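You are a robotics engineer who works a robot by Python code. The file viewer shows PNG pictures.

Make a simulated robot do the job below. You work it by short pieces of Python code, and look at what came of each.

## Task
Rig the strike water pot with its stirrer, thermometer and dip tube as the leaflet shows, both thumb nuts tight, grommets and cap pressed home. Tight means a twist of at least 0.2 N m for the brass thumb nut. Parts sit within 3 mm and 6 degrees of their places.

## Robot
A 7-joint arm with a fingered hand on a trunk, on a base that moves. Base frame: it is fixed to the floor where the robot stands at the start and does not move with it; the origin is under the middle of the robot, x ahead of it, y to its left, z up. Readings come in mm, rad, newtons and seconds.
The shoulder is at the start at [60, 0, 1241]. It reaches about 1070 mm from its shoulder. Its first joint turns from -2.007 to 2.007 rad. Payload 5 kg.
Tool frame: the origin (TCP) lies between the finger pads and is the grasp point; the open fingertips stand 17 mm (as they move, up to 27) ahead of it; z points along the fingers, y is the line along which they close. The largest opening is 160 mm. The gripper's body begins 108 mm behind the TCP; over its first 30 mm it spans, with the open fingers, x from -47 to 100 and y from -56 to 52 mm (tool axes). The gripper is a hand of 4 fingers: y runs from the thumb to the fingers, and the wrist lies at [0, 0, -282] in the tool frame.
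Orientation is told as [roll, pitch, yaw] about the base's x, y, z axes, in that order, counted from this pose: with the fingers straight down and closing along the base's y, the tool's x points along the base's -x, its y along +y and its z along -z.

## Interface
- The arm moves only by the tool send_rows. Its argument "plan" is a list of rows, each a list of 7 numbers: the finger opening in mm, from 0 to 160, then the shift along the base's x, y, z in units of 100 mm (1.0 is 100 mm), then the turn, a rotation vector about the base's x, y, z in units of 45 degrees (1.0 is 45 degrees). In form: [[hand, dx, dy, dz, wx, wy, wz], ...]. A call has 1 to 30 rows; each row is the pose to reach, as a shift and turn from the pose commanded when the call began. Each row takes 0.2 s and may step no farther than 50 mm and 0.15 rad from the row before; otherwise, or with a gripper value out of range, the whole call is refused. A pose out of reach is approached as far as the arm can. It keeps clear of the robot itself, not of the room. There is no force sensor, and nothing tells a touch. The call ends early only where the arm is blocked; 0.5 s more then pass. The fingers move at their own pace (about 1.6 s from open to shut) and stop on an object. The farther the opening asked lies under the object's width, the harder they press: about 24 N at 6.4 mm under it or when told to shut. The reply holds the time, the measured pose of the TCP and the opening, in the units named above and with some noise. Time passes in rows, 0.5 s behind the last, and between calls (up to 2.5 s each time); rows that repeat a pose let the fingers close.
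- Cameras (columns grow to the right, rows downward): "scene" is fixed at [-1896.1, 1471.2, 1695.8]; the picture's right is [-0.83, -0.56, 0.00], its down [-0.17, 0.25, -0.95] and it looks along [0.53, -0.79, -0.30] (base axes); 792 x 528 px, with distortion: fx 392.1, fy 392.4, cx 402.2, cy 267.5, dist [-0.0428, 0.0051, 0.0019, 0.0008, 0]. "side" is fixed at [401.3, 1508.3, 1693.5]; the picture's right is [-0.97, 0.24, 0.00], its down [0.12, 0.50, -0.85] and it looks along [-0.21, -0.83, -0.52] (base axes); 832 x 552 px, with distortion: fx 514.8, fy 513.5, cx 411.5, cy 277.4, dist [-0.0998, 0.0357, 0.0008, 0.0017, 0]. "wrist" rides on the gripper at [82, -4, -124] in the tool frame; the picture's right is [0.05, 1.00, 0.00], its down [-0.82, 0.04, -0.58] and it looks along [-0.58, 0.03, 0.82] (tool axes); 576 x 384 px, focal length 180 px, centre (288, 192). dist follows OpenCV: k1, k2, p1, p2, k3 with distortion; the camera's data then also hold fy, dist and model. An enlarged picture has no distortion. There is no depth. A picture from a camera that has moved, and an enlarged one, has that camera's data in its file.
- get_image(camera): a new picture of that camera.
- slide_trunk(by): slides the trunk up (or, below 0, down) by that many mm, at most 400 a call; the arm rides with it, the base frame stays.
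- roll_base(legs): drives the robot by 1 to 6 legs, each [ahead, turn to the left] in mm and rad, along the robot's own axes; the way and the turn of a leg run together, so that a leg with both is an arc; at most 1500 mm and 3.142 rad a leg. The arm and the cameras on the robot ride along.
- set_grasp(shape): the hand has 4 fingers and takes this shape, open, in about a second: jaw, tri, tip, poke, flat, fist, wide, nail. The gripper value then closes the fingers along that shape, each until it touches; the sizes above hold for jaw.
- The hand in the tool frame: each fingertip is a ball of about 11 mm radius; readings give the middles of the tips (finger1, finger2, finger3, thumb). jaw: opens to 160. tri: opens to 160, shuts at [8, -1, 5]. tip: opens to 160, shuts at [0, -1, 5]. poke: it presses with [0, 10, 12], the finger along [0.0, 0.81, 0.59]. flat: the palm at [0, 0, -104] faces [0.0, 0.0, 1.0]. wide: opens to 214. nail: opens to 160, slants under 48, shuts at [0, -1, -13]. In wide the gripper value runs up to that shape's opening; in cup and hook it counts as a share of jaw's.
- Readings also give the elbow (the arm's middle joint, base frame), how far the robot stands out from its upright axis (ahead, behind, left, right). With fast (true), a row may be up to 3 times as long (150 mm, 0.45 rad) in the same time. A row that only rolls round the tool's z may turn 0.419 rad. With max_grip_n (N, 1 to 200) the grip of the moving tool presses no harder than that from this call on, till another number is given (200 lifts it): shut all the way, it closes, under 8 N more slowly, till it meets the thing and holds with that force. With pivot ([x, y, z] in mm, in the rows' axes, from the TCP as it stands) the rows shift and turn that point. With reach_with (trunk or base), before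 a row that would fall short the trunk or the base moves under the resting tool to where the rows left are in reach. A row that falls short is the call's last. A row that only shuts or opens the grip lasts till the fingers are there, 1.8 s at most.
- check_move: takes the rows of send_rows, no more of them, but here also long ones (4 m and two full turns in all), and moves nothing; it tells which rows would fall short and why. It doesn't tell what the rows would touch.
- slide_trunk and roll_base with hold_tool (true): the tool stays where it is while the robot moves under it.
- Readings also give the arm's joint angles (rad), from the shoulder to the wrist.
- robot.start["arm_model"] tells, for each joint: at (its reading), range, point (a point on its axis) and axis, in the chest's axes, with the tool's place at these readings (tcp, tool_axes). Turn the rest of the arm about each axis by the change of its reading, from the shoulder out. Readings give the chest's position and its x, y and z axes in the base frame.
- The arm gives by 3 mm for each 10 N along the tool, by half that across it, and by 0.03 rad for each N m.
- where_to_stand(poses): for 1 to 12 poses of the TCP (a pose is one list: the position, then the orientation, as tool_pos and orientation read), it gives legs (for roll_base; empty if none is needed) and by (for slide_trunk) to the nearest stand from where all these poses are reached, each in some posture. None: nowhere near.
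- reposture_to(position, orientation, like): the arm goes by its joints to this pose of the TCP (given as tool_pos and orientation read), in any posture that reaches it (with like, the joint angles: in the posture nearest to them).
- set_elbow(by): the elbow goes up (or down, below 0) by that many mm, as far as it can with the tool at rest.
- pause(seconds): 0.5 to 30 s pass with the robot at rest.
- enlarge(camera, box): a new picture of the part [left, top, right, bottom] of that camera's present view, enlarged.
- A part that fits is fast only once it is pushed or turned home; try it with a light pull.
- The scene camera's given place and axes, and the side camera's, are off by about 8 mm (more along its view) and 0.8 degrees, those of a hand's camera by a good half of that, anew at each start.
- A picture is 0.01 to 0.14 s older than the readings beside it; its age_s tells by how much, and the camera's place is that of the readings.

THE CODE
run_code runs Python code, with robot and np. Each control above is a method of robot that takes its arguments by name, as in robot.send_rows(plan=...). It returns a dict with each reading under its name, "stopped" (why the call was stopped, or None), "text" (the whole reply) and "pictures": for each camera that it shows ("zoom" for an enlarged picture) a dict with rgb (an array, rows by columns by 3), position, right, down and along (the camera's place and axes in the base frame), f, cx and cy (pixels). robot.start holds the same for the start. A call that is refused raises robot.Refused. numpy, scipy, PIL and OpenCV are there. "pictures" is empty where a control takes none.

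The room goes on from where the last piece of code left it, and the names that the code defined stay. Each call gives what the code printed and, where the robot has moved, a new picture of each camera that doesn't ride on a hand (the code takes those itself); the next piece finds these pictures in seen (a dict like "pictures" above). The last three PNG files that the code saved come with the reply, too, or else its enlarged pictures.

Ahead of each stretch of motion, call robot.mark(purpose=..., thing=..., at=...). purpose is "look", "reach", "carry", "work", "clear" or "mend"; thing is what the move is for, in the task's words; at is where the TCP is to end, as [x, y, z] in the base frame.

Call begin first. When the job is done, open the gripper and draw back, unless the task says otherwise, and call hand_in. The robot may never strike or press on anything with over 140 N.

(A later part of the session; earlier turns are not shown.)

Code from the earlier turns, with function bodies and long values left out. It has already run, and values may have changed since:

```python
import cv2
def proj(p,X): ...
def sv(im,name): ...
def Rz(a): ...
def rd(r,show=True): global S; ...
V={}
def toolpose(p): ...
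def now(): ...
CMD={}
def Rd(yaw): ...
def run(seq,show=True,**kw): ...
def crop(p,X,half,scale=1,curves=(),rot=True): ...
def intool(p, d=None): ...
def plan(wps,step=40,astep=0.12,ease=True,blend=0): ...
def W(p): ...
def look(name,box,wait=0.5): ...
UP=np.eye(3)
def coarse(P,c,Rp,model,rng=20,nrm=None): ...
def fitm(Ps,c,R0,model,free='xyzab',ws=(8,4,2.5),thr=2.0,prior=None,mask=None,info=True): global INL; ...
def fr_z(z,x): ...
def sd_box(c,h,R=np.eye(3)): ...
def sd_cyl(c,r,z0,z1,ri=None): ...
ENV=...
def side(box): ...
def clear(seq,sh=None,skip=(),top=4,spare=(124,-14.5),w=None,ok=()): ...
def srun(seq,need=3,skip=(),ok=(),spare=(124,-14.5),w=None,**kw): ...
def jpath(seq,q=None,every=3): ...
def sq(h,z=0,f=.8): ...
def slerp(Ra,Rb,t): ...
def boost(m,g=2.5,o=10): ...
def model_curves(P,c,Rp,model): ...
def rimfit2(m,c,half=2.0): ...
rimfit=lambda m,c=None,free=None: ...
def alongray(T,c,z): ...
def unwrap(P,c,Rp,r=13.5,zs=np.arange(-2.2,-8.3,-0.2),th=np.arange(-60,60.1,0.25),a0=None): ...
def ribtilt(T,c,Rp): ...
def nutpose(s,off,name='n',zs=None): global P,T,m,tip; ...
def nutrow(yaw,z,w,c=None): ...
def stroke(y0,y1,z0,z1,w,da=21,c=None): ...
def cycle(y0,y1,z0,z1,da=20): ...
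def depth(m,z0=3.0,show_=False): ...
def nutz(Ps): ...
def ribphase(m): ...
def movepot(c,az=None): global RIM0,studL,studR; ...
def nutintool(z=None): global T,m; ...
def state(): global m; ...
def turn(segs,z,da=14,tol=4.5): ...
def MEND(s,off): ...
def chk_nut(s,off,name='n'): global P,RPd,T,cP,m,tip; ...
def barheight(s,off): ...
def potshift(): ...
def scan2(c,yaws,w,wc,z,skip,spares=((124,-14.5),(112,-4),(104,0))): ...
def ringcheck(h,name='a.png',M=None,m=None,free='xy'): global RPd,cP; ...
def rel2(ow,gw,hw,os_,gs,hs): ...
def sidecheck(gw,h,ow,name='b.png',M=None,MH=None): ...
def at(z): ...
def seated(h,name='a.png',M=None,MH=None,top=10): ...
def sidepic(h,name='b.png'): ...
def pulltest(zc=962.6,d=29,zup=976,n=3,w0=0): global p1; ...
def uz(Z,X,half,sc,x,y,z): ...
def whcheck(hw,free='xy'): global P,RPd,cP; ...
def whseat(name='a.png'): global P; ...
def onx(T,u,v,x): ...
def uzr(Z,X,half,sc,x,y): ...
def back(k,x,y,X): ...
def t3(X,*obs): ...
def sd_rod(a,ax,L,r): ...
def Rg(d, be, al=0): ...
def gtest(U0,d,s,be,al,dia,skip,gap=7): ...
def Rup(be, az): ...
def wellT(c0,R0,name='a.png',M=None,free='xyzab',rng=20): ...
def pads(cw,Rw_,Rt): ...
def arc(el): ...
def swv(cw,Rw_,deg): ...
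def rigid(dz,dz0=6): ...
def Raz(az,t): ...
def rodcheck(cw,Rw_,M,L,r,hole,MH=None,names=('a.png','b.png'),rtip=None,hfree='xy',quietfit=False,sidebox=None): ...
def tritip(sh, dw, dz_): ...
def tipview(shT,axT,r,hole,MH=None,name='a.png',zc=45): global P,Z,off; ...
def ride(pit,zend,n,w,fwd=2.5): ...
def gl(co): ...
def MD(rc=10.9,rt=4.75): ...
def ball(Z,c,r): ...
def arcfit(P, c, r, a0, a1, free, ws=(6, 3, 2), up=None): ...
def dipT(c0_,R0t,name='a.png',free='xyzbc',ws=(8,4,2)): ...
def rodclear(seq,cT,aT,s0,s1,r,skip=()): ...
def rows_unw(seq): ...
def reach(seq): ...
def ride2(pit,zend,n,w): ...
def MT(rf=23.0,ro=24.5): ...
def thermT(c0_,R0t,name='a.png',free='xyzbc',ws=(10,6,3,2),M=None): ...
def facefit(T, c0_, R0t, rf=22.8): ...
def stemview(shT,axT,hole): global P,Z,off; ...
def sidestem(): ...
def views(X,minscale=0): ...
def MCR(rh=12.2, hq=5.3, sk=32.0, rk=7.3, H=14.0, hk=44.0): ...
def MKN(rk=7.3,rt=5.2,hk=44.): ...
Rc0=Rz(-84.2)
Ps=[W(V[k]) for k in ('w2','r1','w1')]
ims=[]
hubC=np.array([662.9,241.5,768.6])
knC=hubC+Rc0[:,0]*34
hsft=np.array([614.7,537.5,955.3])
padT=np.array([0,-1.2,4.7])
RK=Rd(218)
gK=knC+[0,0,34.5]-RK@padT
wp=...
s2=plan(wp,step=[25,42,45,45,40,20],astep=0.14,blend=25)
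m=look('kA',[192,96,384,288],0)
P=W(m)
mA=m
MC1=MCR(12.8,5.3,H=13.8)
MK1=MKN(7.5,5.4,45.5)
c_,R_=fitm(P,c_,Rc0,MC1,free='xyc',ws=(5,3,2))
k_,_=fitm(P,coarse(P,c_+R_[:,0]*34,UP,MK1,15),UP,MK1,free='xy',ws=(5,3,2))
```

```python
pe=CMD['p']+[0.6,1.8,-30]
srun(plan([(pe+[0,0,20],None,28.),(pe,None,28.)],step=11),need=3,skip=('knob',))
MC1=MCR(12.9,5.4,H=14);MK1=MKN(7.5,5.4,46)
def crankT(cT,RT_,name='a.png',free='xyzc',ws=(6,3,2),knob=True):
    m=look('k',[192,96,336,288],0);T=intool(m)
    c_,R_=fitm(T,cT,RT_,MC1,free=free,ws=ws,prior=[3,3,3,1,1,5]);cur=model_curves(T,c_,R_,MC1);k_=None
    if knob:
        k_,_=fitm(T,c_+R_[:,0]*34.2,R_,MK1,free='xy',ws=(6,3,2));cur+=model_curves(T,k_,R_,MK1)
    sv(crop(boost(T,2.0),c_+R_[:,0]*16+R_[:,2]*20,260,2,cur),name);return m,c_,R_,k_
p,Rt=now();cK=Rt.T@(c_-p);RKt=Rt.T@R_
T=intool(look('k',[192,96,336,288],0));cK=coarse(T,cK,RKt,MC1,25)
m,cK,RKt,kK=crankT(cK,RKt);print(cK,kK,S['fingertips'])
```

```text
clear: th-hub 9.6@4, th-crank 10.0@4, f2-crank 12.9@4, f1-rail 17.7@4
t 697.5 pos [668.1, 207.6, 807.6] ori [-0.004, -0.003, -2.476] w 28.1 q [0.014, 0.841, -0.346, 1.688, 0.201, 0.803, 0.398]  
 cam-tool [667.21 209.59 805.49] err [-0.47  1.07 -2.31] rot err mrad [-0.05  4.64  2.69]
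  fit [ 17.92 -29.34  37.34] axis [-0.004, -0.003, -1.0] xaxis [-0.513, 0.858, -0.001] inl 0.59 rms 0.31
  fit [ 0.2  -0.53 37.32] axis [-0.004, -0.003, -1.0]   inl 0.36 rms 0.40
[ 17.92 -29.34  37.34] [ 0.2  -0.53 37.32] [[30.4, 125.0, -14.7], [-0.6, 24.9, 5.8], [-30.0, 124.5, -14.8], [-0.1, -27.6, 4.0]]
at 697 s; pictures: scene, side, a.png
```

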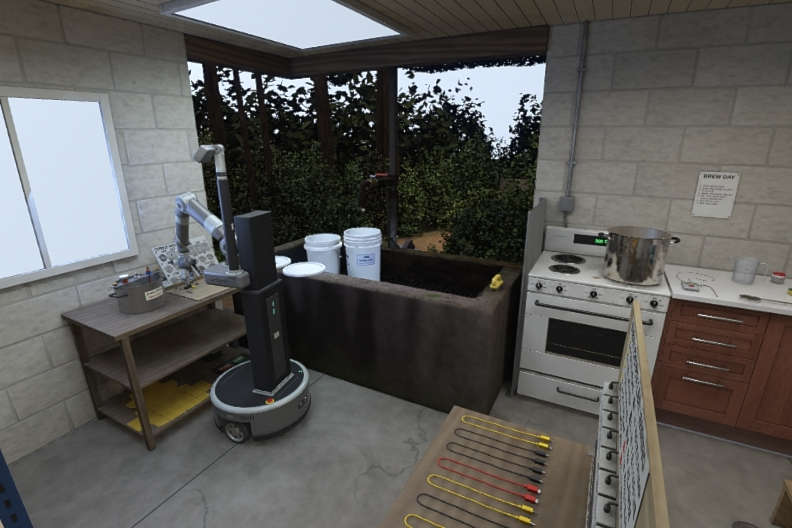

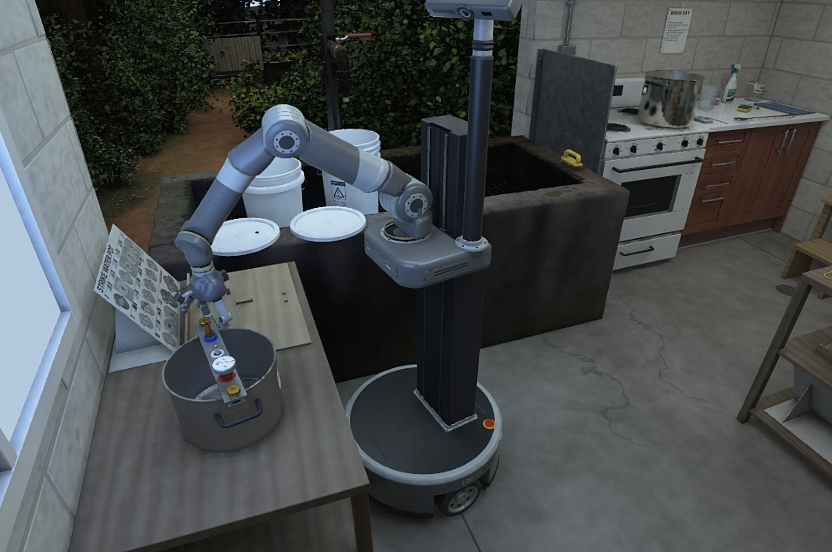

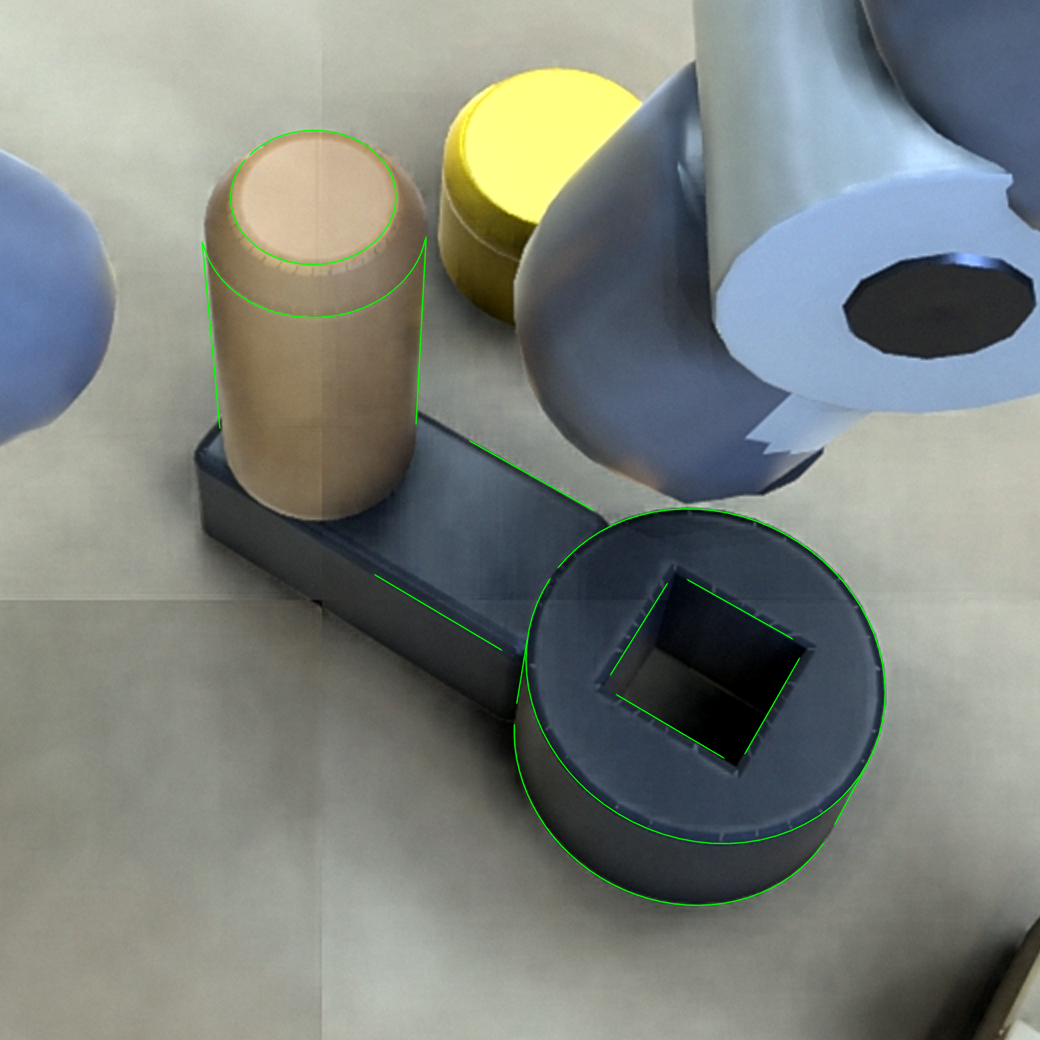

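```python
pG=CMD['p']+RK[:,1]*0.6
clear([(pG-[0,0,2.],RK,14.)],spare=(95,4),skip=('knob',),top=3)
run([(pG,RK,19.),(pG,RK,19.),(pG,RK,0.)]+[(pG,RK,0.)]*3,max_grip_n=16)
m,cK,RKt,kK=crankT(cK+[0,-0.6,0],RKt,'a.png');print(cK,kK,S['fingertips'])
if 9<S['width']<16 and abs(kK[0])<2:
    robot.mark(purpose='carry',thing='crank',at=[624,505,995])
    run([(pG+[0,0,h_],RK,0.) for h_ in (1.5,4,9,16,24,31,35)])
    m,cK,RKt,kK=crankT(cK,RKt,'b.png',free='xyzabc');print(cK,kK,S['fingertips'])
```

```text
clear: f1-rail 3.8@0, f1-crA 6.8@0, th-crank 7.3@0
t 700.0 pos [667.8, 206.9, 806.9] ori [-0.004, -0.003, -2.476] w 9.2 q [0.016, 0.841, -0.346, 1.688, 0.201, 0.801, 0.398]  
 cam-tool [667.75 208.14 805.75] err [-0.3   0.09 -2.05] rot err mrad [0.43 2.78 2.9 ]
  fit [ 17.47 -30.38  36.3 ] axis [-0.004, -0.003, -1.0] xaxis [-0.492, 0.871, -0.001] inl 0.38 rms 0.35
  fit [ 0.7  -0.32 36.28] axis [-0.004, -0.003, -1.0]   inl 0.33 rms 0.40
[ 17.47 -30.38  36.3 ] [ 0.7  -0.32 36.28] [[30.1, 99.2, 2.3], [-0.2, 14.3, 5.9], [-29.9, 99.7, 1.7], [-0.3, -18.1, 3.7]]
t 702.0 pos [668.6, 207.4, 844.1] ori [-0.004, -0.003, -2.476] w 9.2 q [-0.003, 0.777, -0.37, 1.696, 0.157, 0.869, 0.396]  
 cam-tool [668.07 209.41 842.86] err [0.03 1.36 0.06] rot err mrad [1.68 4.07 2.61]
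  fit [ 17.31 -30.88  35.27] axis [0.021, 0.037, -0.999] xaxis [-0.491, 0.871, 0.022] inl 0.68 rms 0.26
  fit [ 0.3  -1.04 36.02] axis [0.021, 0.037, -0.999]   inl 0.16 rms 0.35
[ 17.31 -30.88  35.27] [ 0.3  -1.04 36.02] [[30.0, 94.1, 5.2], [-0.2, 14.3, 5.9], [-31.3, 95.0, 4.6], [-0.3, -18.1, 3.7]]
at 702 s; pictures: scene, side, a.png, b.png
```

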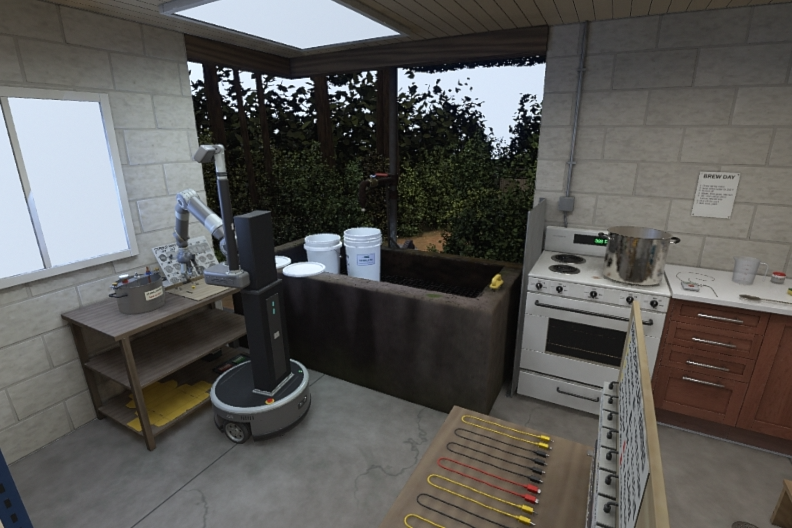

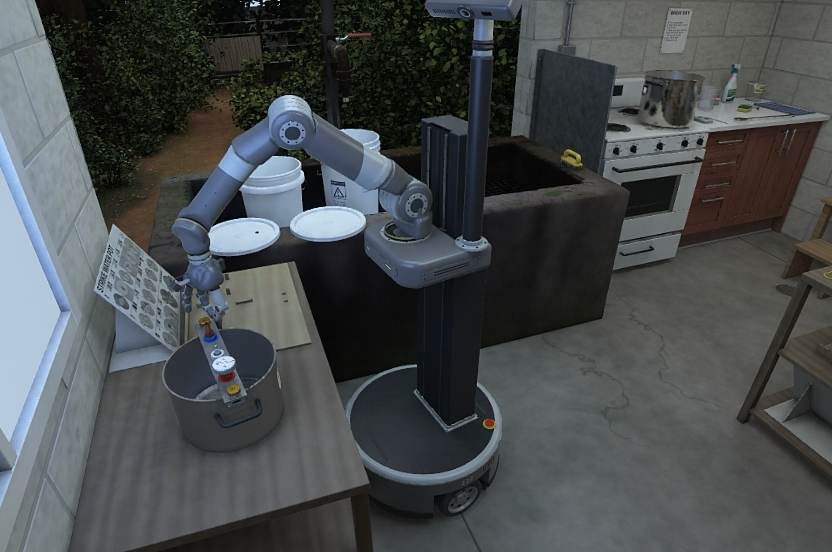

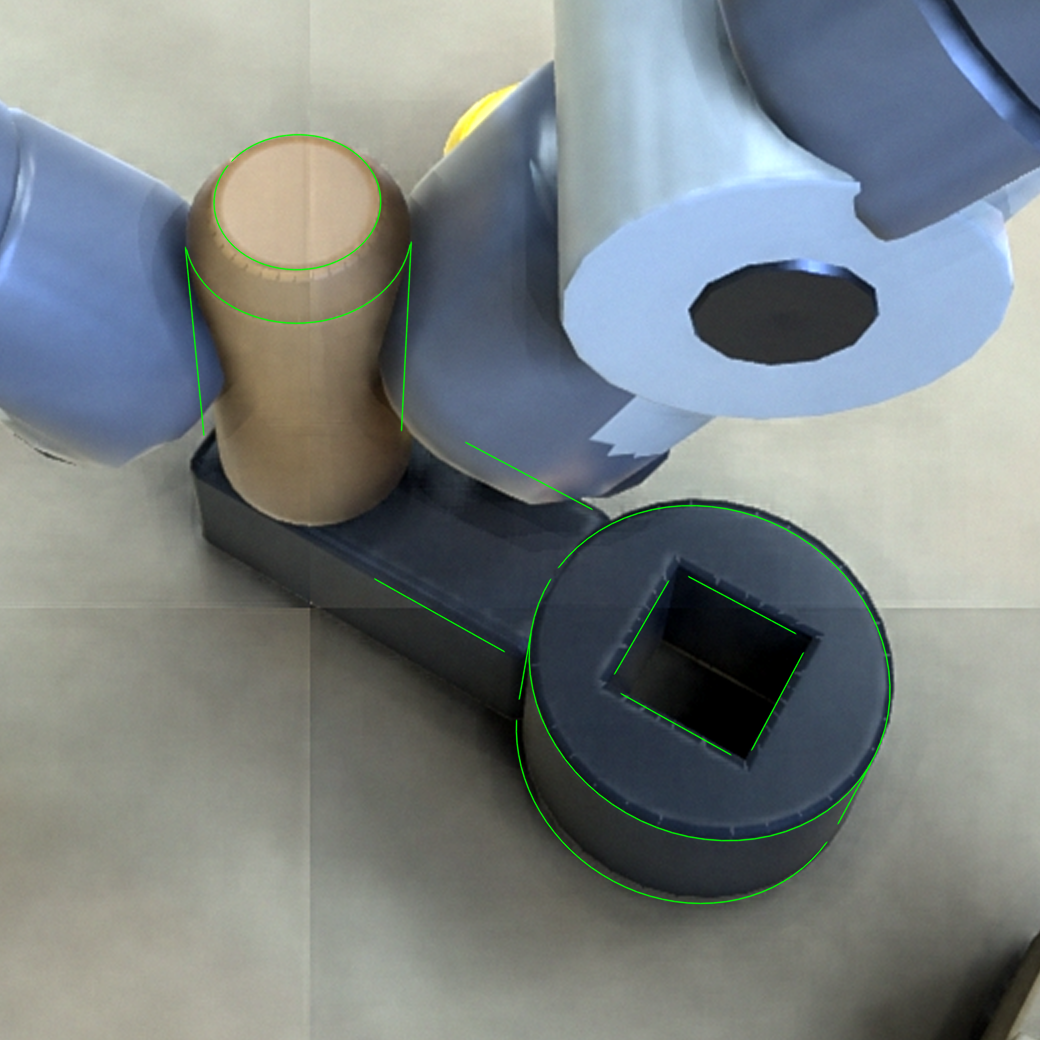

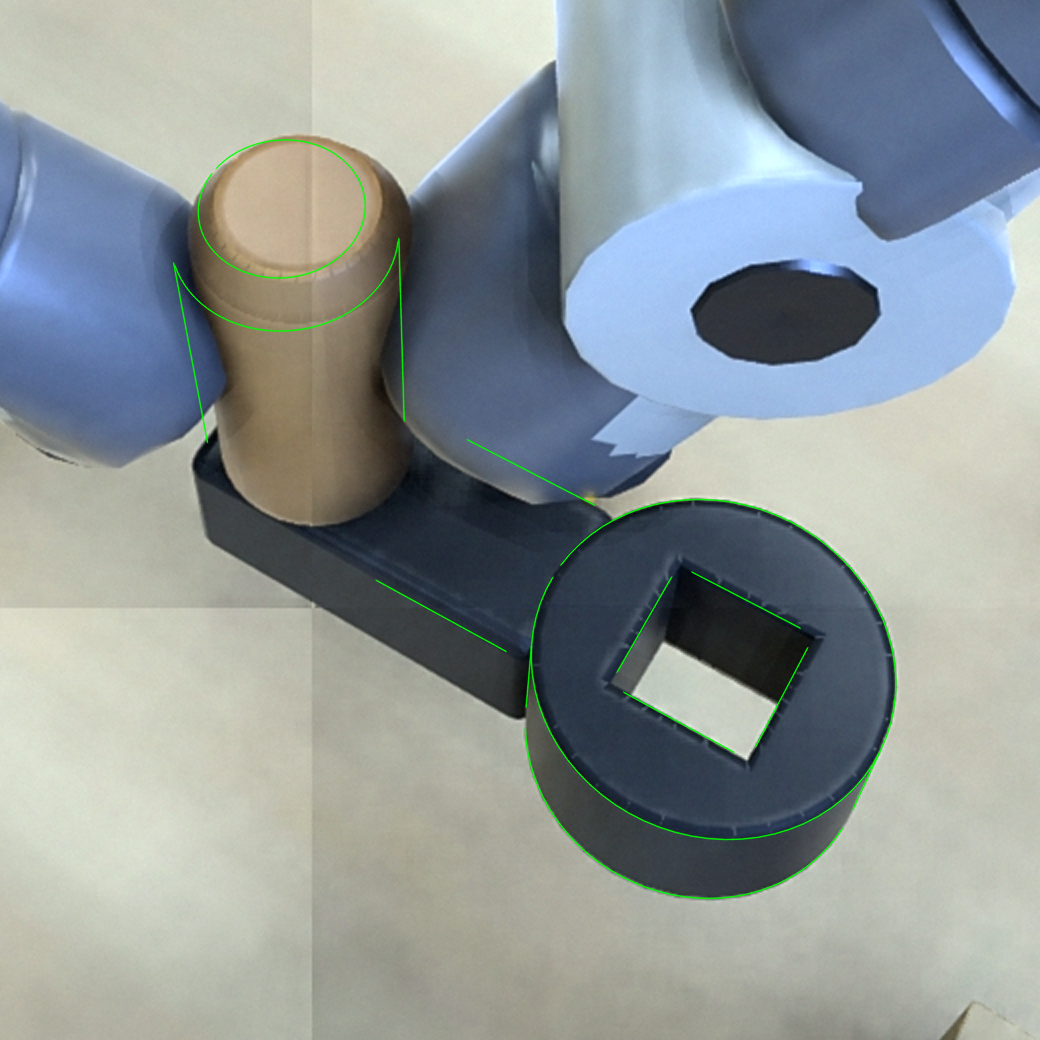

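```python
def arcP(cx,r,z,a0,a1): t=np.radians(np.linspace(a0,a1,40));return ('P',np.c_[cx+r*np.cos(t),r*np.sin(t),np.full(40,z)])
def MCF(sk=34.1,hk=46.,rt=5.5,zs=43.,zb=13.5):
    return MCR(12.9,5.4,H=14)+[arcP(sk,rt,hk,215,385),arcP(sk,7.45,zs,60,180),arcP(sk,7.45,zb,60,180),('l',(14,6.9,0.3),(38,6.9,0.3))]
PA=W(mA);ims=[]
for kw in (dict(),dict(hk=45.5,zs=42.7),dict(hk=46.5,zs=43.5)):
    c_,R_=fitm(PA,np.array([661.46,241.91,768.6]),Rz(-83),MCF(**kw),free='xyzabc',ws=(4,3,2),prior=[3,3,3,5,5,5])
c_,R_=fitm(PA,np.array([661.46,241.91,768.6]),Rz(-83),MCF(),free='xyzc',ws=(4,3,2),prior=[3,3,3,5,5,5])
ims.append(crop(boost(PA,2.0),c_+R_[:,0]*18+R_[:,2]*20,220,2,model_curves(PA,c_,R_,MCF())))
T=intool(m);cK,RKt=fitm(T,cK,RKt,MCF(),free='xyzabc',ws=(8,4,3,2),prior=[3,3,3,5,5,5])
ims.append(crop(boost(T,2.0),cK+RKt[:,0]*18+RKt[:,2]*20,220,2,model_curves(T,cK,RKt,MCF())))
sv(np.hstack(ims),'a.png')
```

```text
fit [661.99 241.64 769.9 ] axis [0.013, 0.01, 1.0] xaxis [0.104, -0.995, 0.008] inl 0.54 rms 0.36
  fit [661.4  241.66 768.14] axis [0.014, 0.002, 1.0] xaxis [0.103, -0.995, 0.0] inl 0.33 rms 0.35
  fit [661.71 241.62 769.05] axis [0.015, 0.008, 1.0] xaxis [0.104, -0.995, 0.006] inl 0.49 rms 0.42
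  fit [661.29 241.65 767.97] axis [0.0, 0.0, 1.0] xaxis [0.107, -0.994, 0.0] inl 0.34 rms 0.43
  fit [ 17.2  -30.87  35.44] axis [0.025, 0.031, -0.999] xaxis [-0.516, 0.856, 0.013] inl 0.57 rms 0.31
at 702 s; pictures: a.png
```

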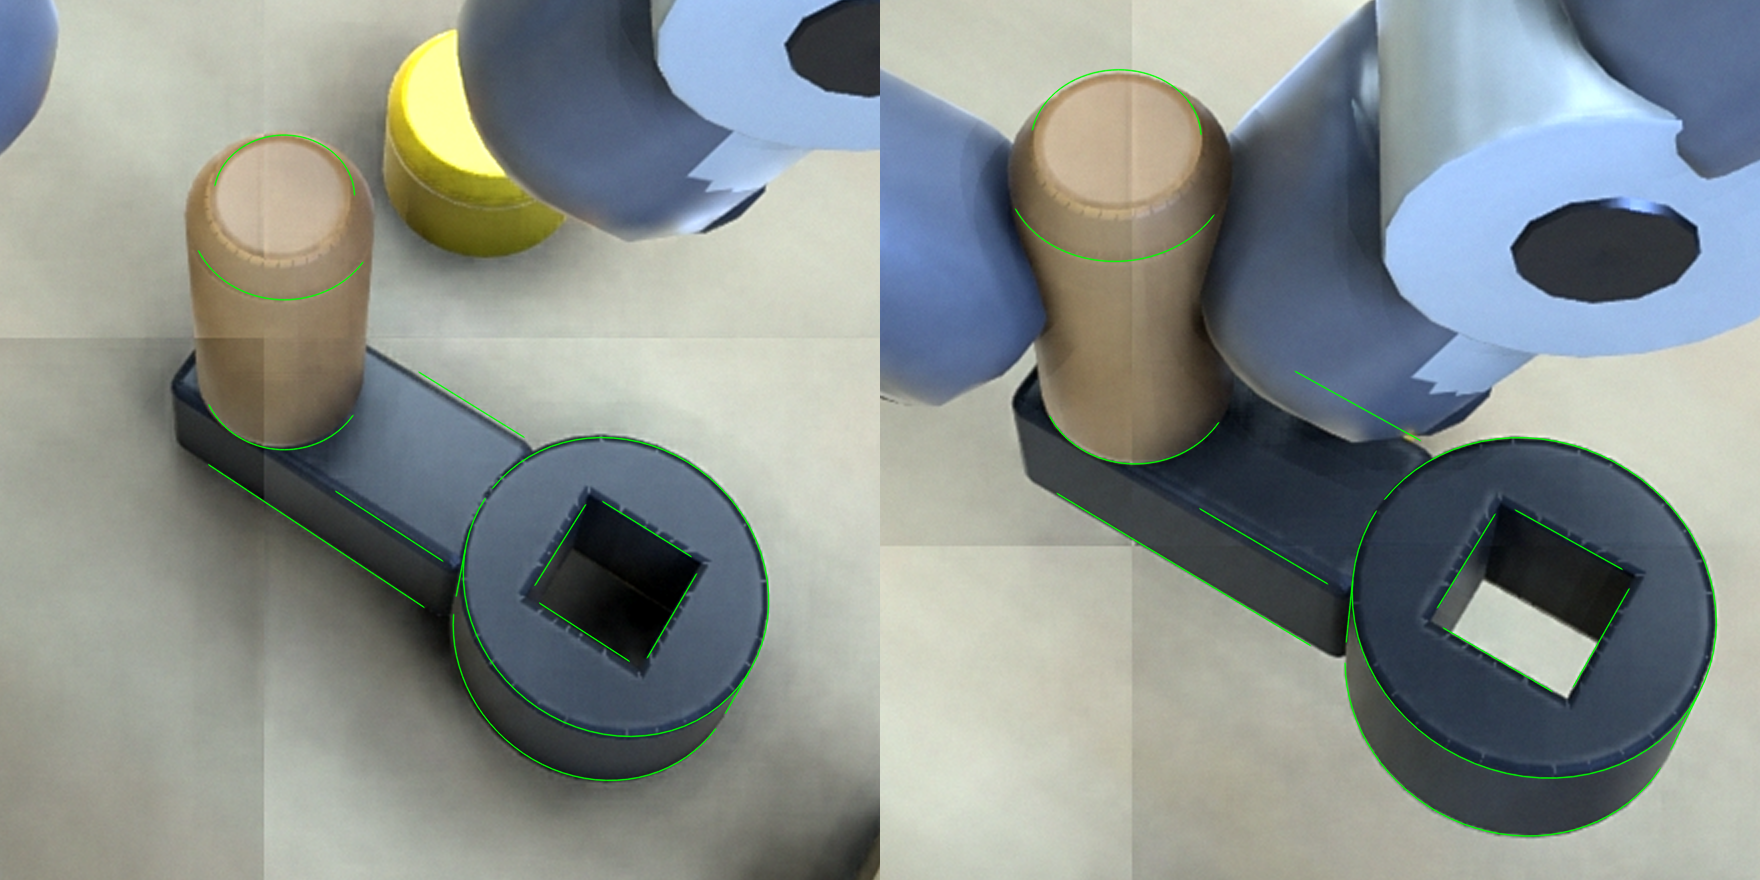

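```python
zK=np.array([0.010,0.031,-1.]);RKt=fr_z(zK,RKt[:,0])
cK,RKt=fitm(T,cK,RKt,MCR(12.9,5.4,H=14)+[('l',(14,6.9,0.3),(38,6.9,0.3))],free='xyzc',ws=(4,3,2),prior=[3,3,3,5,5,5]);print(RKt.round(3))
for k in('knob','crank','hub'): ENV.pop(k,None)
RC1=Rz(-76)@RKt.T;pH=hsft+[0,0,50]-RC1@cK;pe=hsft-RC1@cK;print(pH,pe)
clear([(pe,RC1,14.)],spare=(95,4));clear([(pe,RC1,30.)])
wp=[([660,235,930],None,0.),([640,350,1035],slerp(RK,RC1,0.7) if False else RC1,0.),(pH+[3,-35,12],RC1,0.),(pH,RC1,0.)]
s2=plan(wp,step=[42,45,40,20],astep=0.1,blend=35);c1=clear(s2,spare=(95,4),w=14.);c2=rodclear(s2,cK+RKt[:,2]*7,RKt[:,0],-6,36,10)
if c1>8 and c2>8 and reach(s2+[(pe,RC1,0.)]):
    run(s2)
    m=look('k',[192,96,336,288],0);P=W(m);T=intool(m);p,Rt=toolpose(m)
    MCH=MCR(12.9,5.4,H=14)+[('l',(14,6.9,0.3),(38,6.9,0.3))]
    cK,RKt=fitm(T,cK,RKt,MCH,free='xyzc',ws=(4,3,2),prior=[3,3,3,5,5,5])
    MSQ=[('e',15.3-.4,5.0),('q',2,14,5.0)];MRW=[('c',0,14.45,'all'),('c',-10,14.45,'near')]
    sv(crop(boost(P,1.0),hsft+[0,0,25],260,3,model_curves(P,p+Rt@cK,Rt@RKt,MCH)+model_curves(P,hsft,Rz(-77),MSQ+MRW)),'a.png')
    u,v=proj(side([0,0,832,552]),hsft+[0,0,30]);Z=side([u-69,v-46,u+70,v+46]);sv(crop(boost(Z,1.3),hsft+[0,0,35],120,5,model_curves(Z,p+Rt@cK,Rt@RKt,MCH)+model_curves(Z,hsft,Rz(-77),MSQ+MRW),rot=False),'b.png')
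```

```text
fit [ 17.36 -30.84  35.31] axis [0.01, 0.031, -0.999] xaxis [-0.519, 0.855, 0.021] inl 0.57 rms 0.34
[[-0.52  0.85  0.01]
 [ 0.85  0.52  0.03]
 [ 0.02  0.03 -1.  ]]
[ 623.34  503.99 1041.38] [623.34 503.99 991.38]
  clear: th-shaft 6.2@0, f2-barbS 6.5@0, f2-dipS 16.6@0, f3-nutSR 18.5@0
  clear: th-shaft 2.7@0, f2-barbS 4.5@0, f2-dipS 13.6@0, th-gwhS 19.6@0
  clear: 
  part: barbS 18.3@8, shaft 21.8@12, nutSR 28.8@5, bar 33.7@5
every row is in reach
fingertips at the last pose, as now bent (base frame): [[711.0, 458.0, 990.0], [633.0, 493.0, 986.0], [669.0, 415.0, 989.0], [611.0, 515.0, 987.0]]
t 705.0 pos [623.8, 503.7, 1041.7] ori [0.028, 0.01, -2.354] w 9.1 q [-0.513, 0.555, -0.379, 1.478, -0.182, 1.33, 0.792]  
 cam-tool [ 623.53  503.34 1042.24] err [ 0.19 -0.65  0.86] rot err mrad [ 3.62  3.69 -1.11]
  fit [ 17.47 -30.84  35.15] axis [0.01, 0.031, -0.999] xaxis [-0.518, 0.855, 0.021] inl 0.59 rms 0.37
at 705 s; pictures: scene, side, a.png, b.png
```

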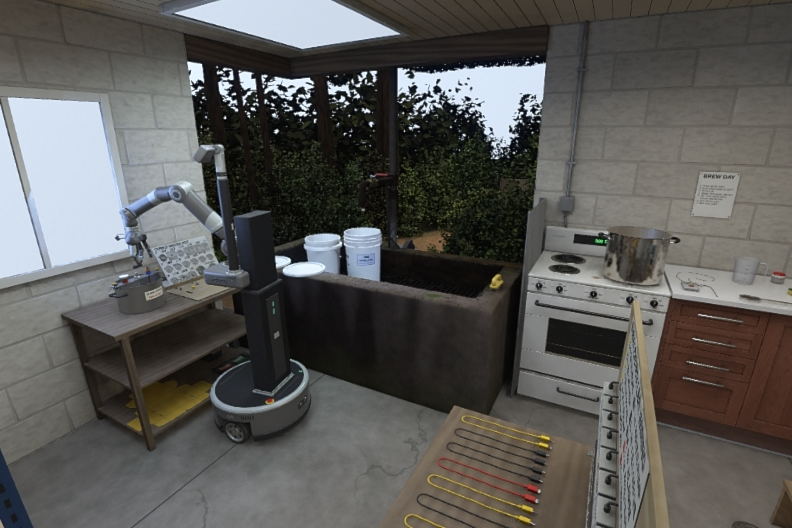

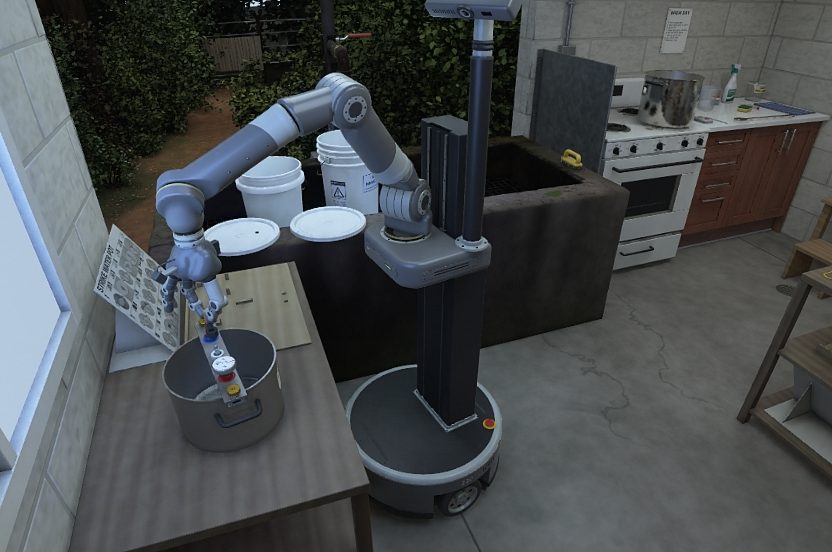

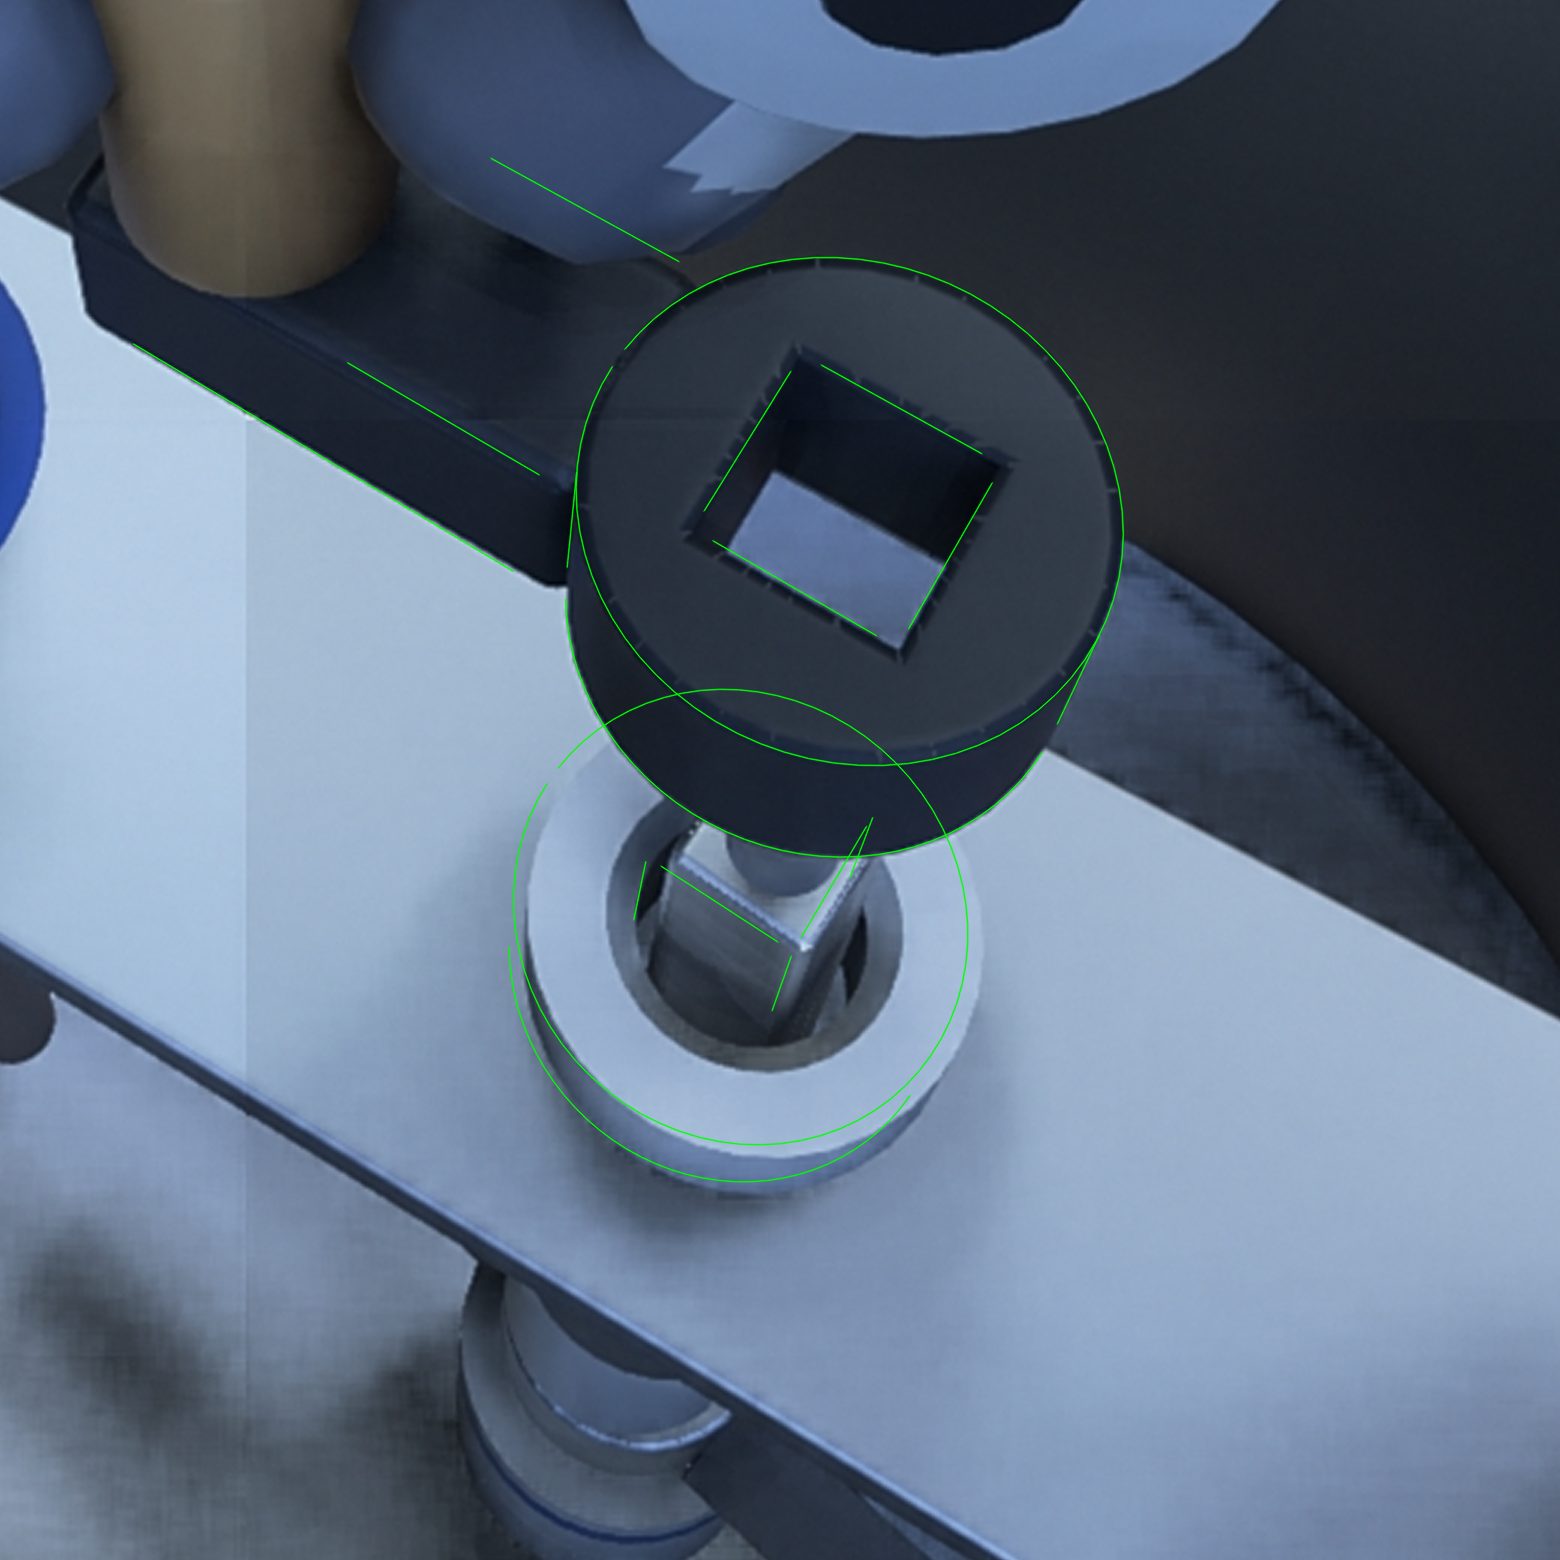

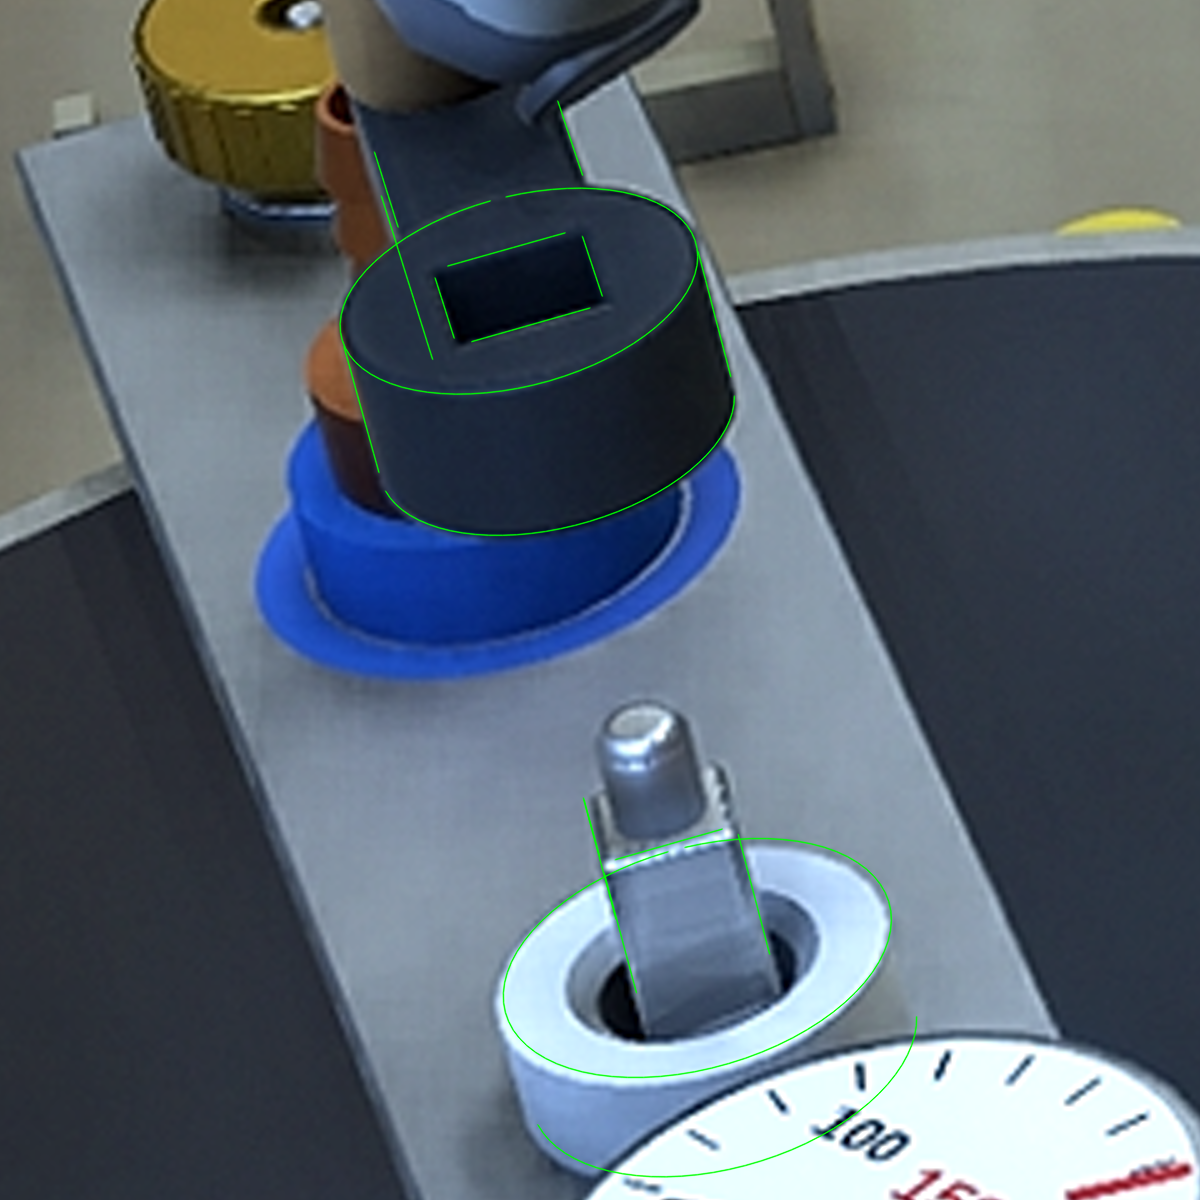

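```python
hW,_=fitm(P,hsft+[0,1,0],UP,[('c',0,14.45,'near'),('c',0,9.4,'near'),('c',-10,14.45,'near')],free='xy',ws=(6,3,2))
hS,_=fitm(Z,hsft+[0,1,0],UP,[('c',0,14.45,'all'),('c',0,9.4,'all')],free='xy',ws=(4,3,2));off=hS-hW;print('off',off)
MSW=[('e',14.9,4.9),('q',3,14,4.9),('c',15.3,3.75,'near')]
sW,RsW=fitm(P,hW,Rz(-79),MSW,free='xyc',ws=(4,2),prior=[3,3,3,5,5,10]);print(np.degrees(np.arctan2(RsW[1,0],RsW[0,0])))
MSS=[('e',14.9,4.9),('q',0,14,4.9),('s',16.5,23,3.75),('c',15.3,3.75,'near')]
sS,RsS=fitm(Z,hS,Rz(-79),MSS,free='xyc',ws=(3,2),prior=[3,3,3,5,5,10]);print(np.degrees(np.arctan2(RsS[1,0],RsS[0,0])))
cW=p+Rt@cK;RW=Rt@RKt
cS,RS=fitm(Z,cW+off,RW,[('c',13.7,12.9,'all'),('c',0.3,12.9,'near'),('s',1,13,12.9)],free='xz',ws=(5,3,2));print('crank side-wrist',cS-cW-off,'crank az',np.degrees(np.arctan2(RW[1,0],RW[0,0])),RW[:,2])
a=crop(boost(P,1.3),hW+[0,0,10],110,4,model_curves(P,sW,RsW,MSW)+model_curves(P,hW,UP,[('c',0,14.45,'near'),('c',0,9.4,'near')]))
b=crop(boost(Z,1.3),hS+[0,0,12],55,8,model_curves(Z,sS,RsS,MSS)+model_curves(Z,hS,UP,[('c',0,14.45,'all'),('c',0,9.4,'all')]),rot=False)
sv(np.hstack([a,b]),'a.png')
m2=look('pd',[192,32,384,224],0);P2=W(m2);sv(crop(boost(P2,1.6),[615,538,850],520,1.5),'b.png')
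```

```text
fit [614.54 538.63 955.3 ] axis [0.0, 0.0, 1.0]   inl 0.89 rms 0.20
  fit [615.06 538.4  955.3 ] axis [0.0, 0.0, 1.0]   inl 0.85 rms 0.20
off [ 0.51 -0.23  0.  ]
  fit [614.64 538.65 955.3 ] axis [0.0, 0.0, 1.0] xaxis [0.227, -0.974, 0.0] inl 0.30 rms 0.33
-76.86849705372022
  fit [614.6 539.2 955.3] axis [0.0, 0.0, 1.0] xaxis [0.214, -0.977, 0.0] inl 0.61 rms 0.31
-77.6395004396424
  fit [ 614.89  536.84 1006.03] axis [0.004, -0.004, 1.0]   inl 0.62 rms 0.34
crank side-wrist [-0.49  0.   -0.44] crank az -75.97623427060557 [ 0. -0.  1.]
at 705 s; pictures: a.png, b.png
```

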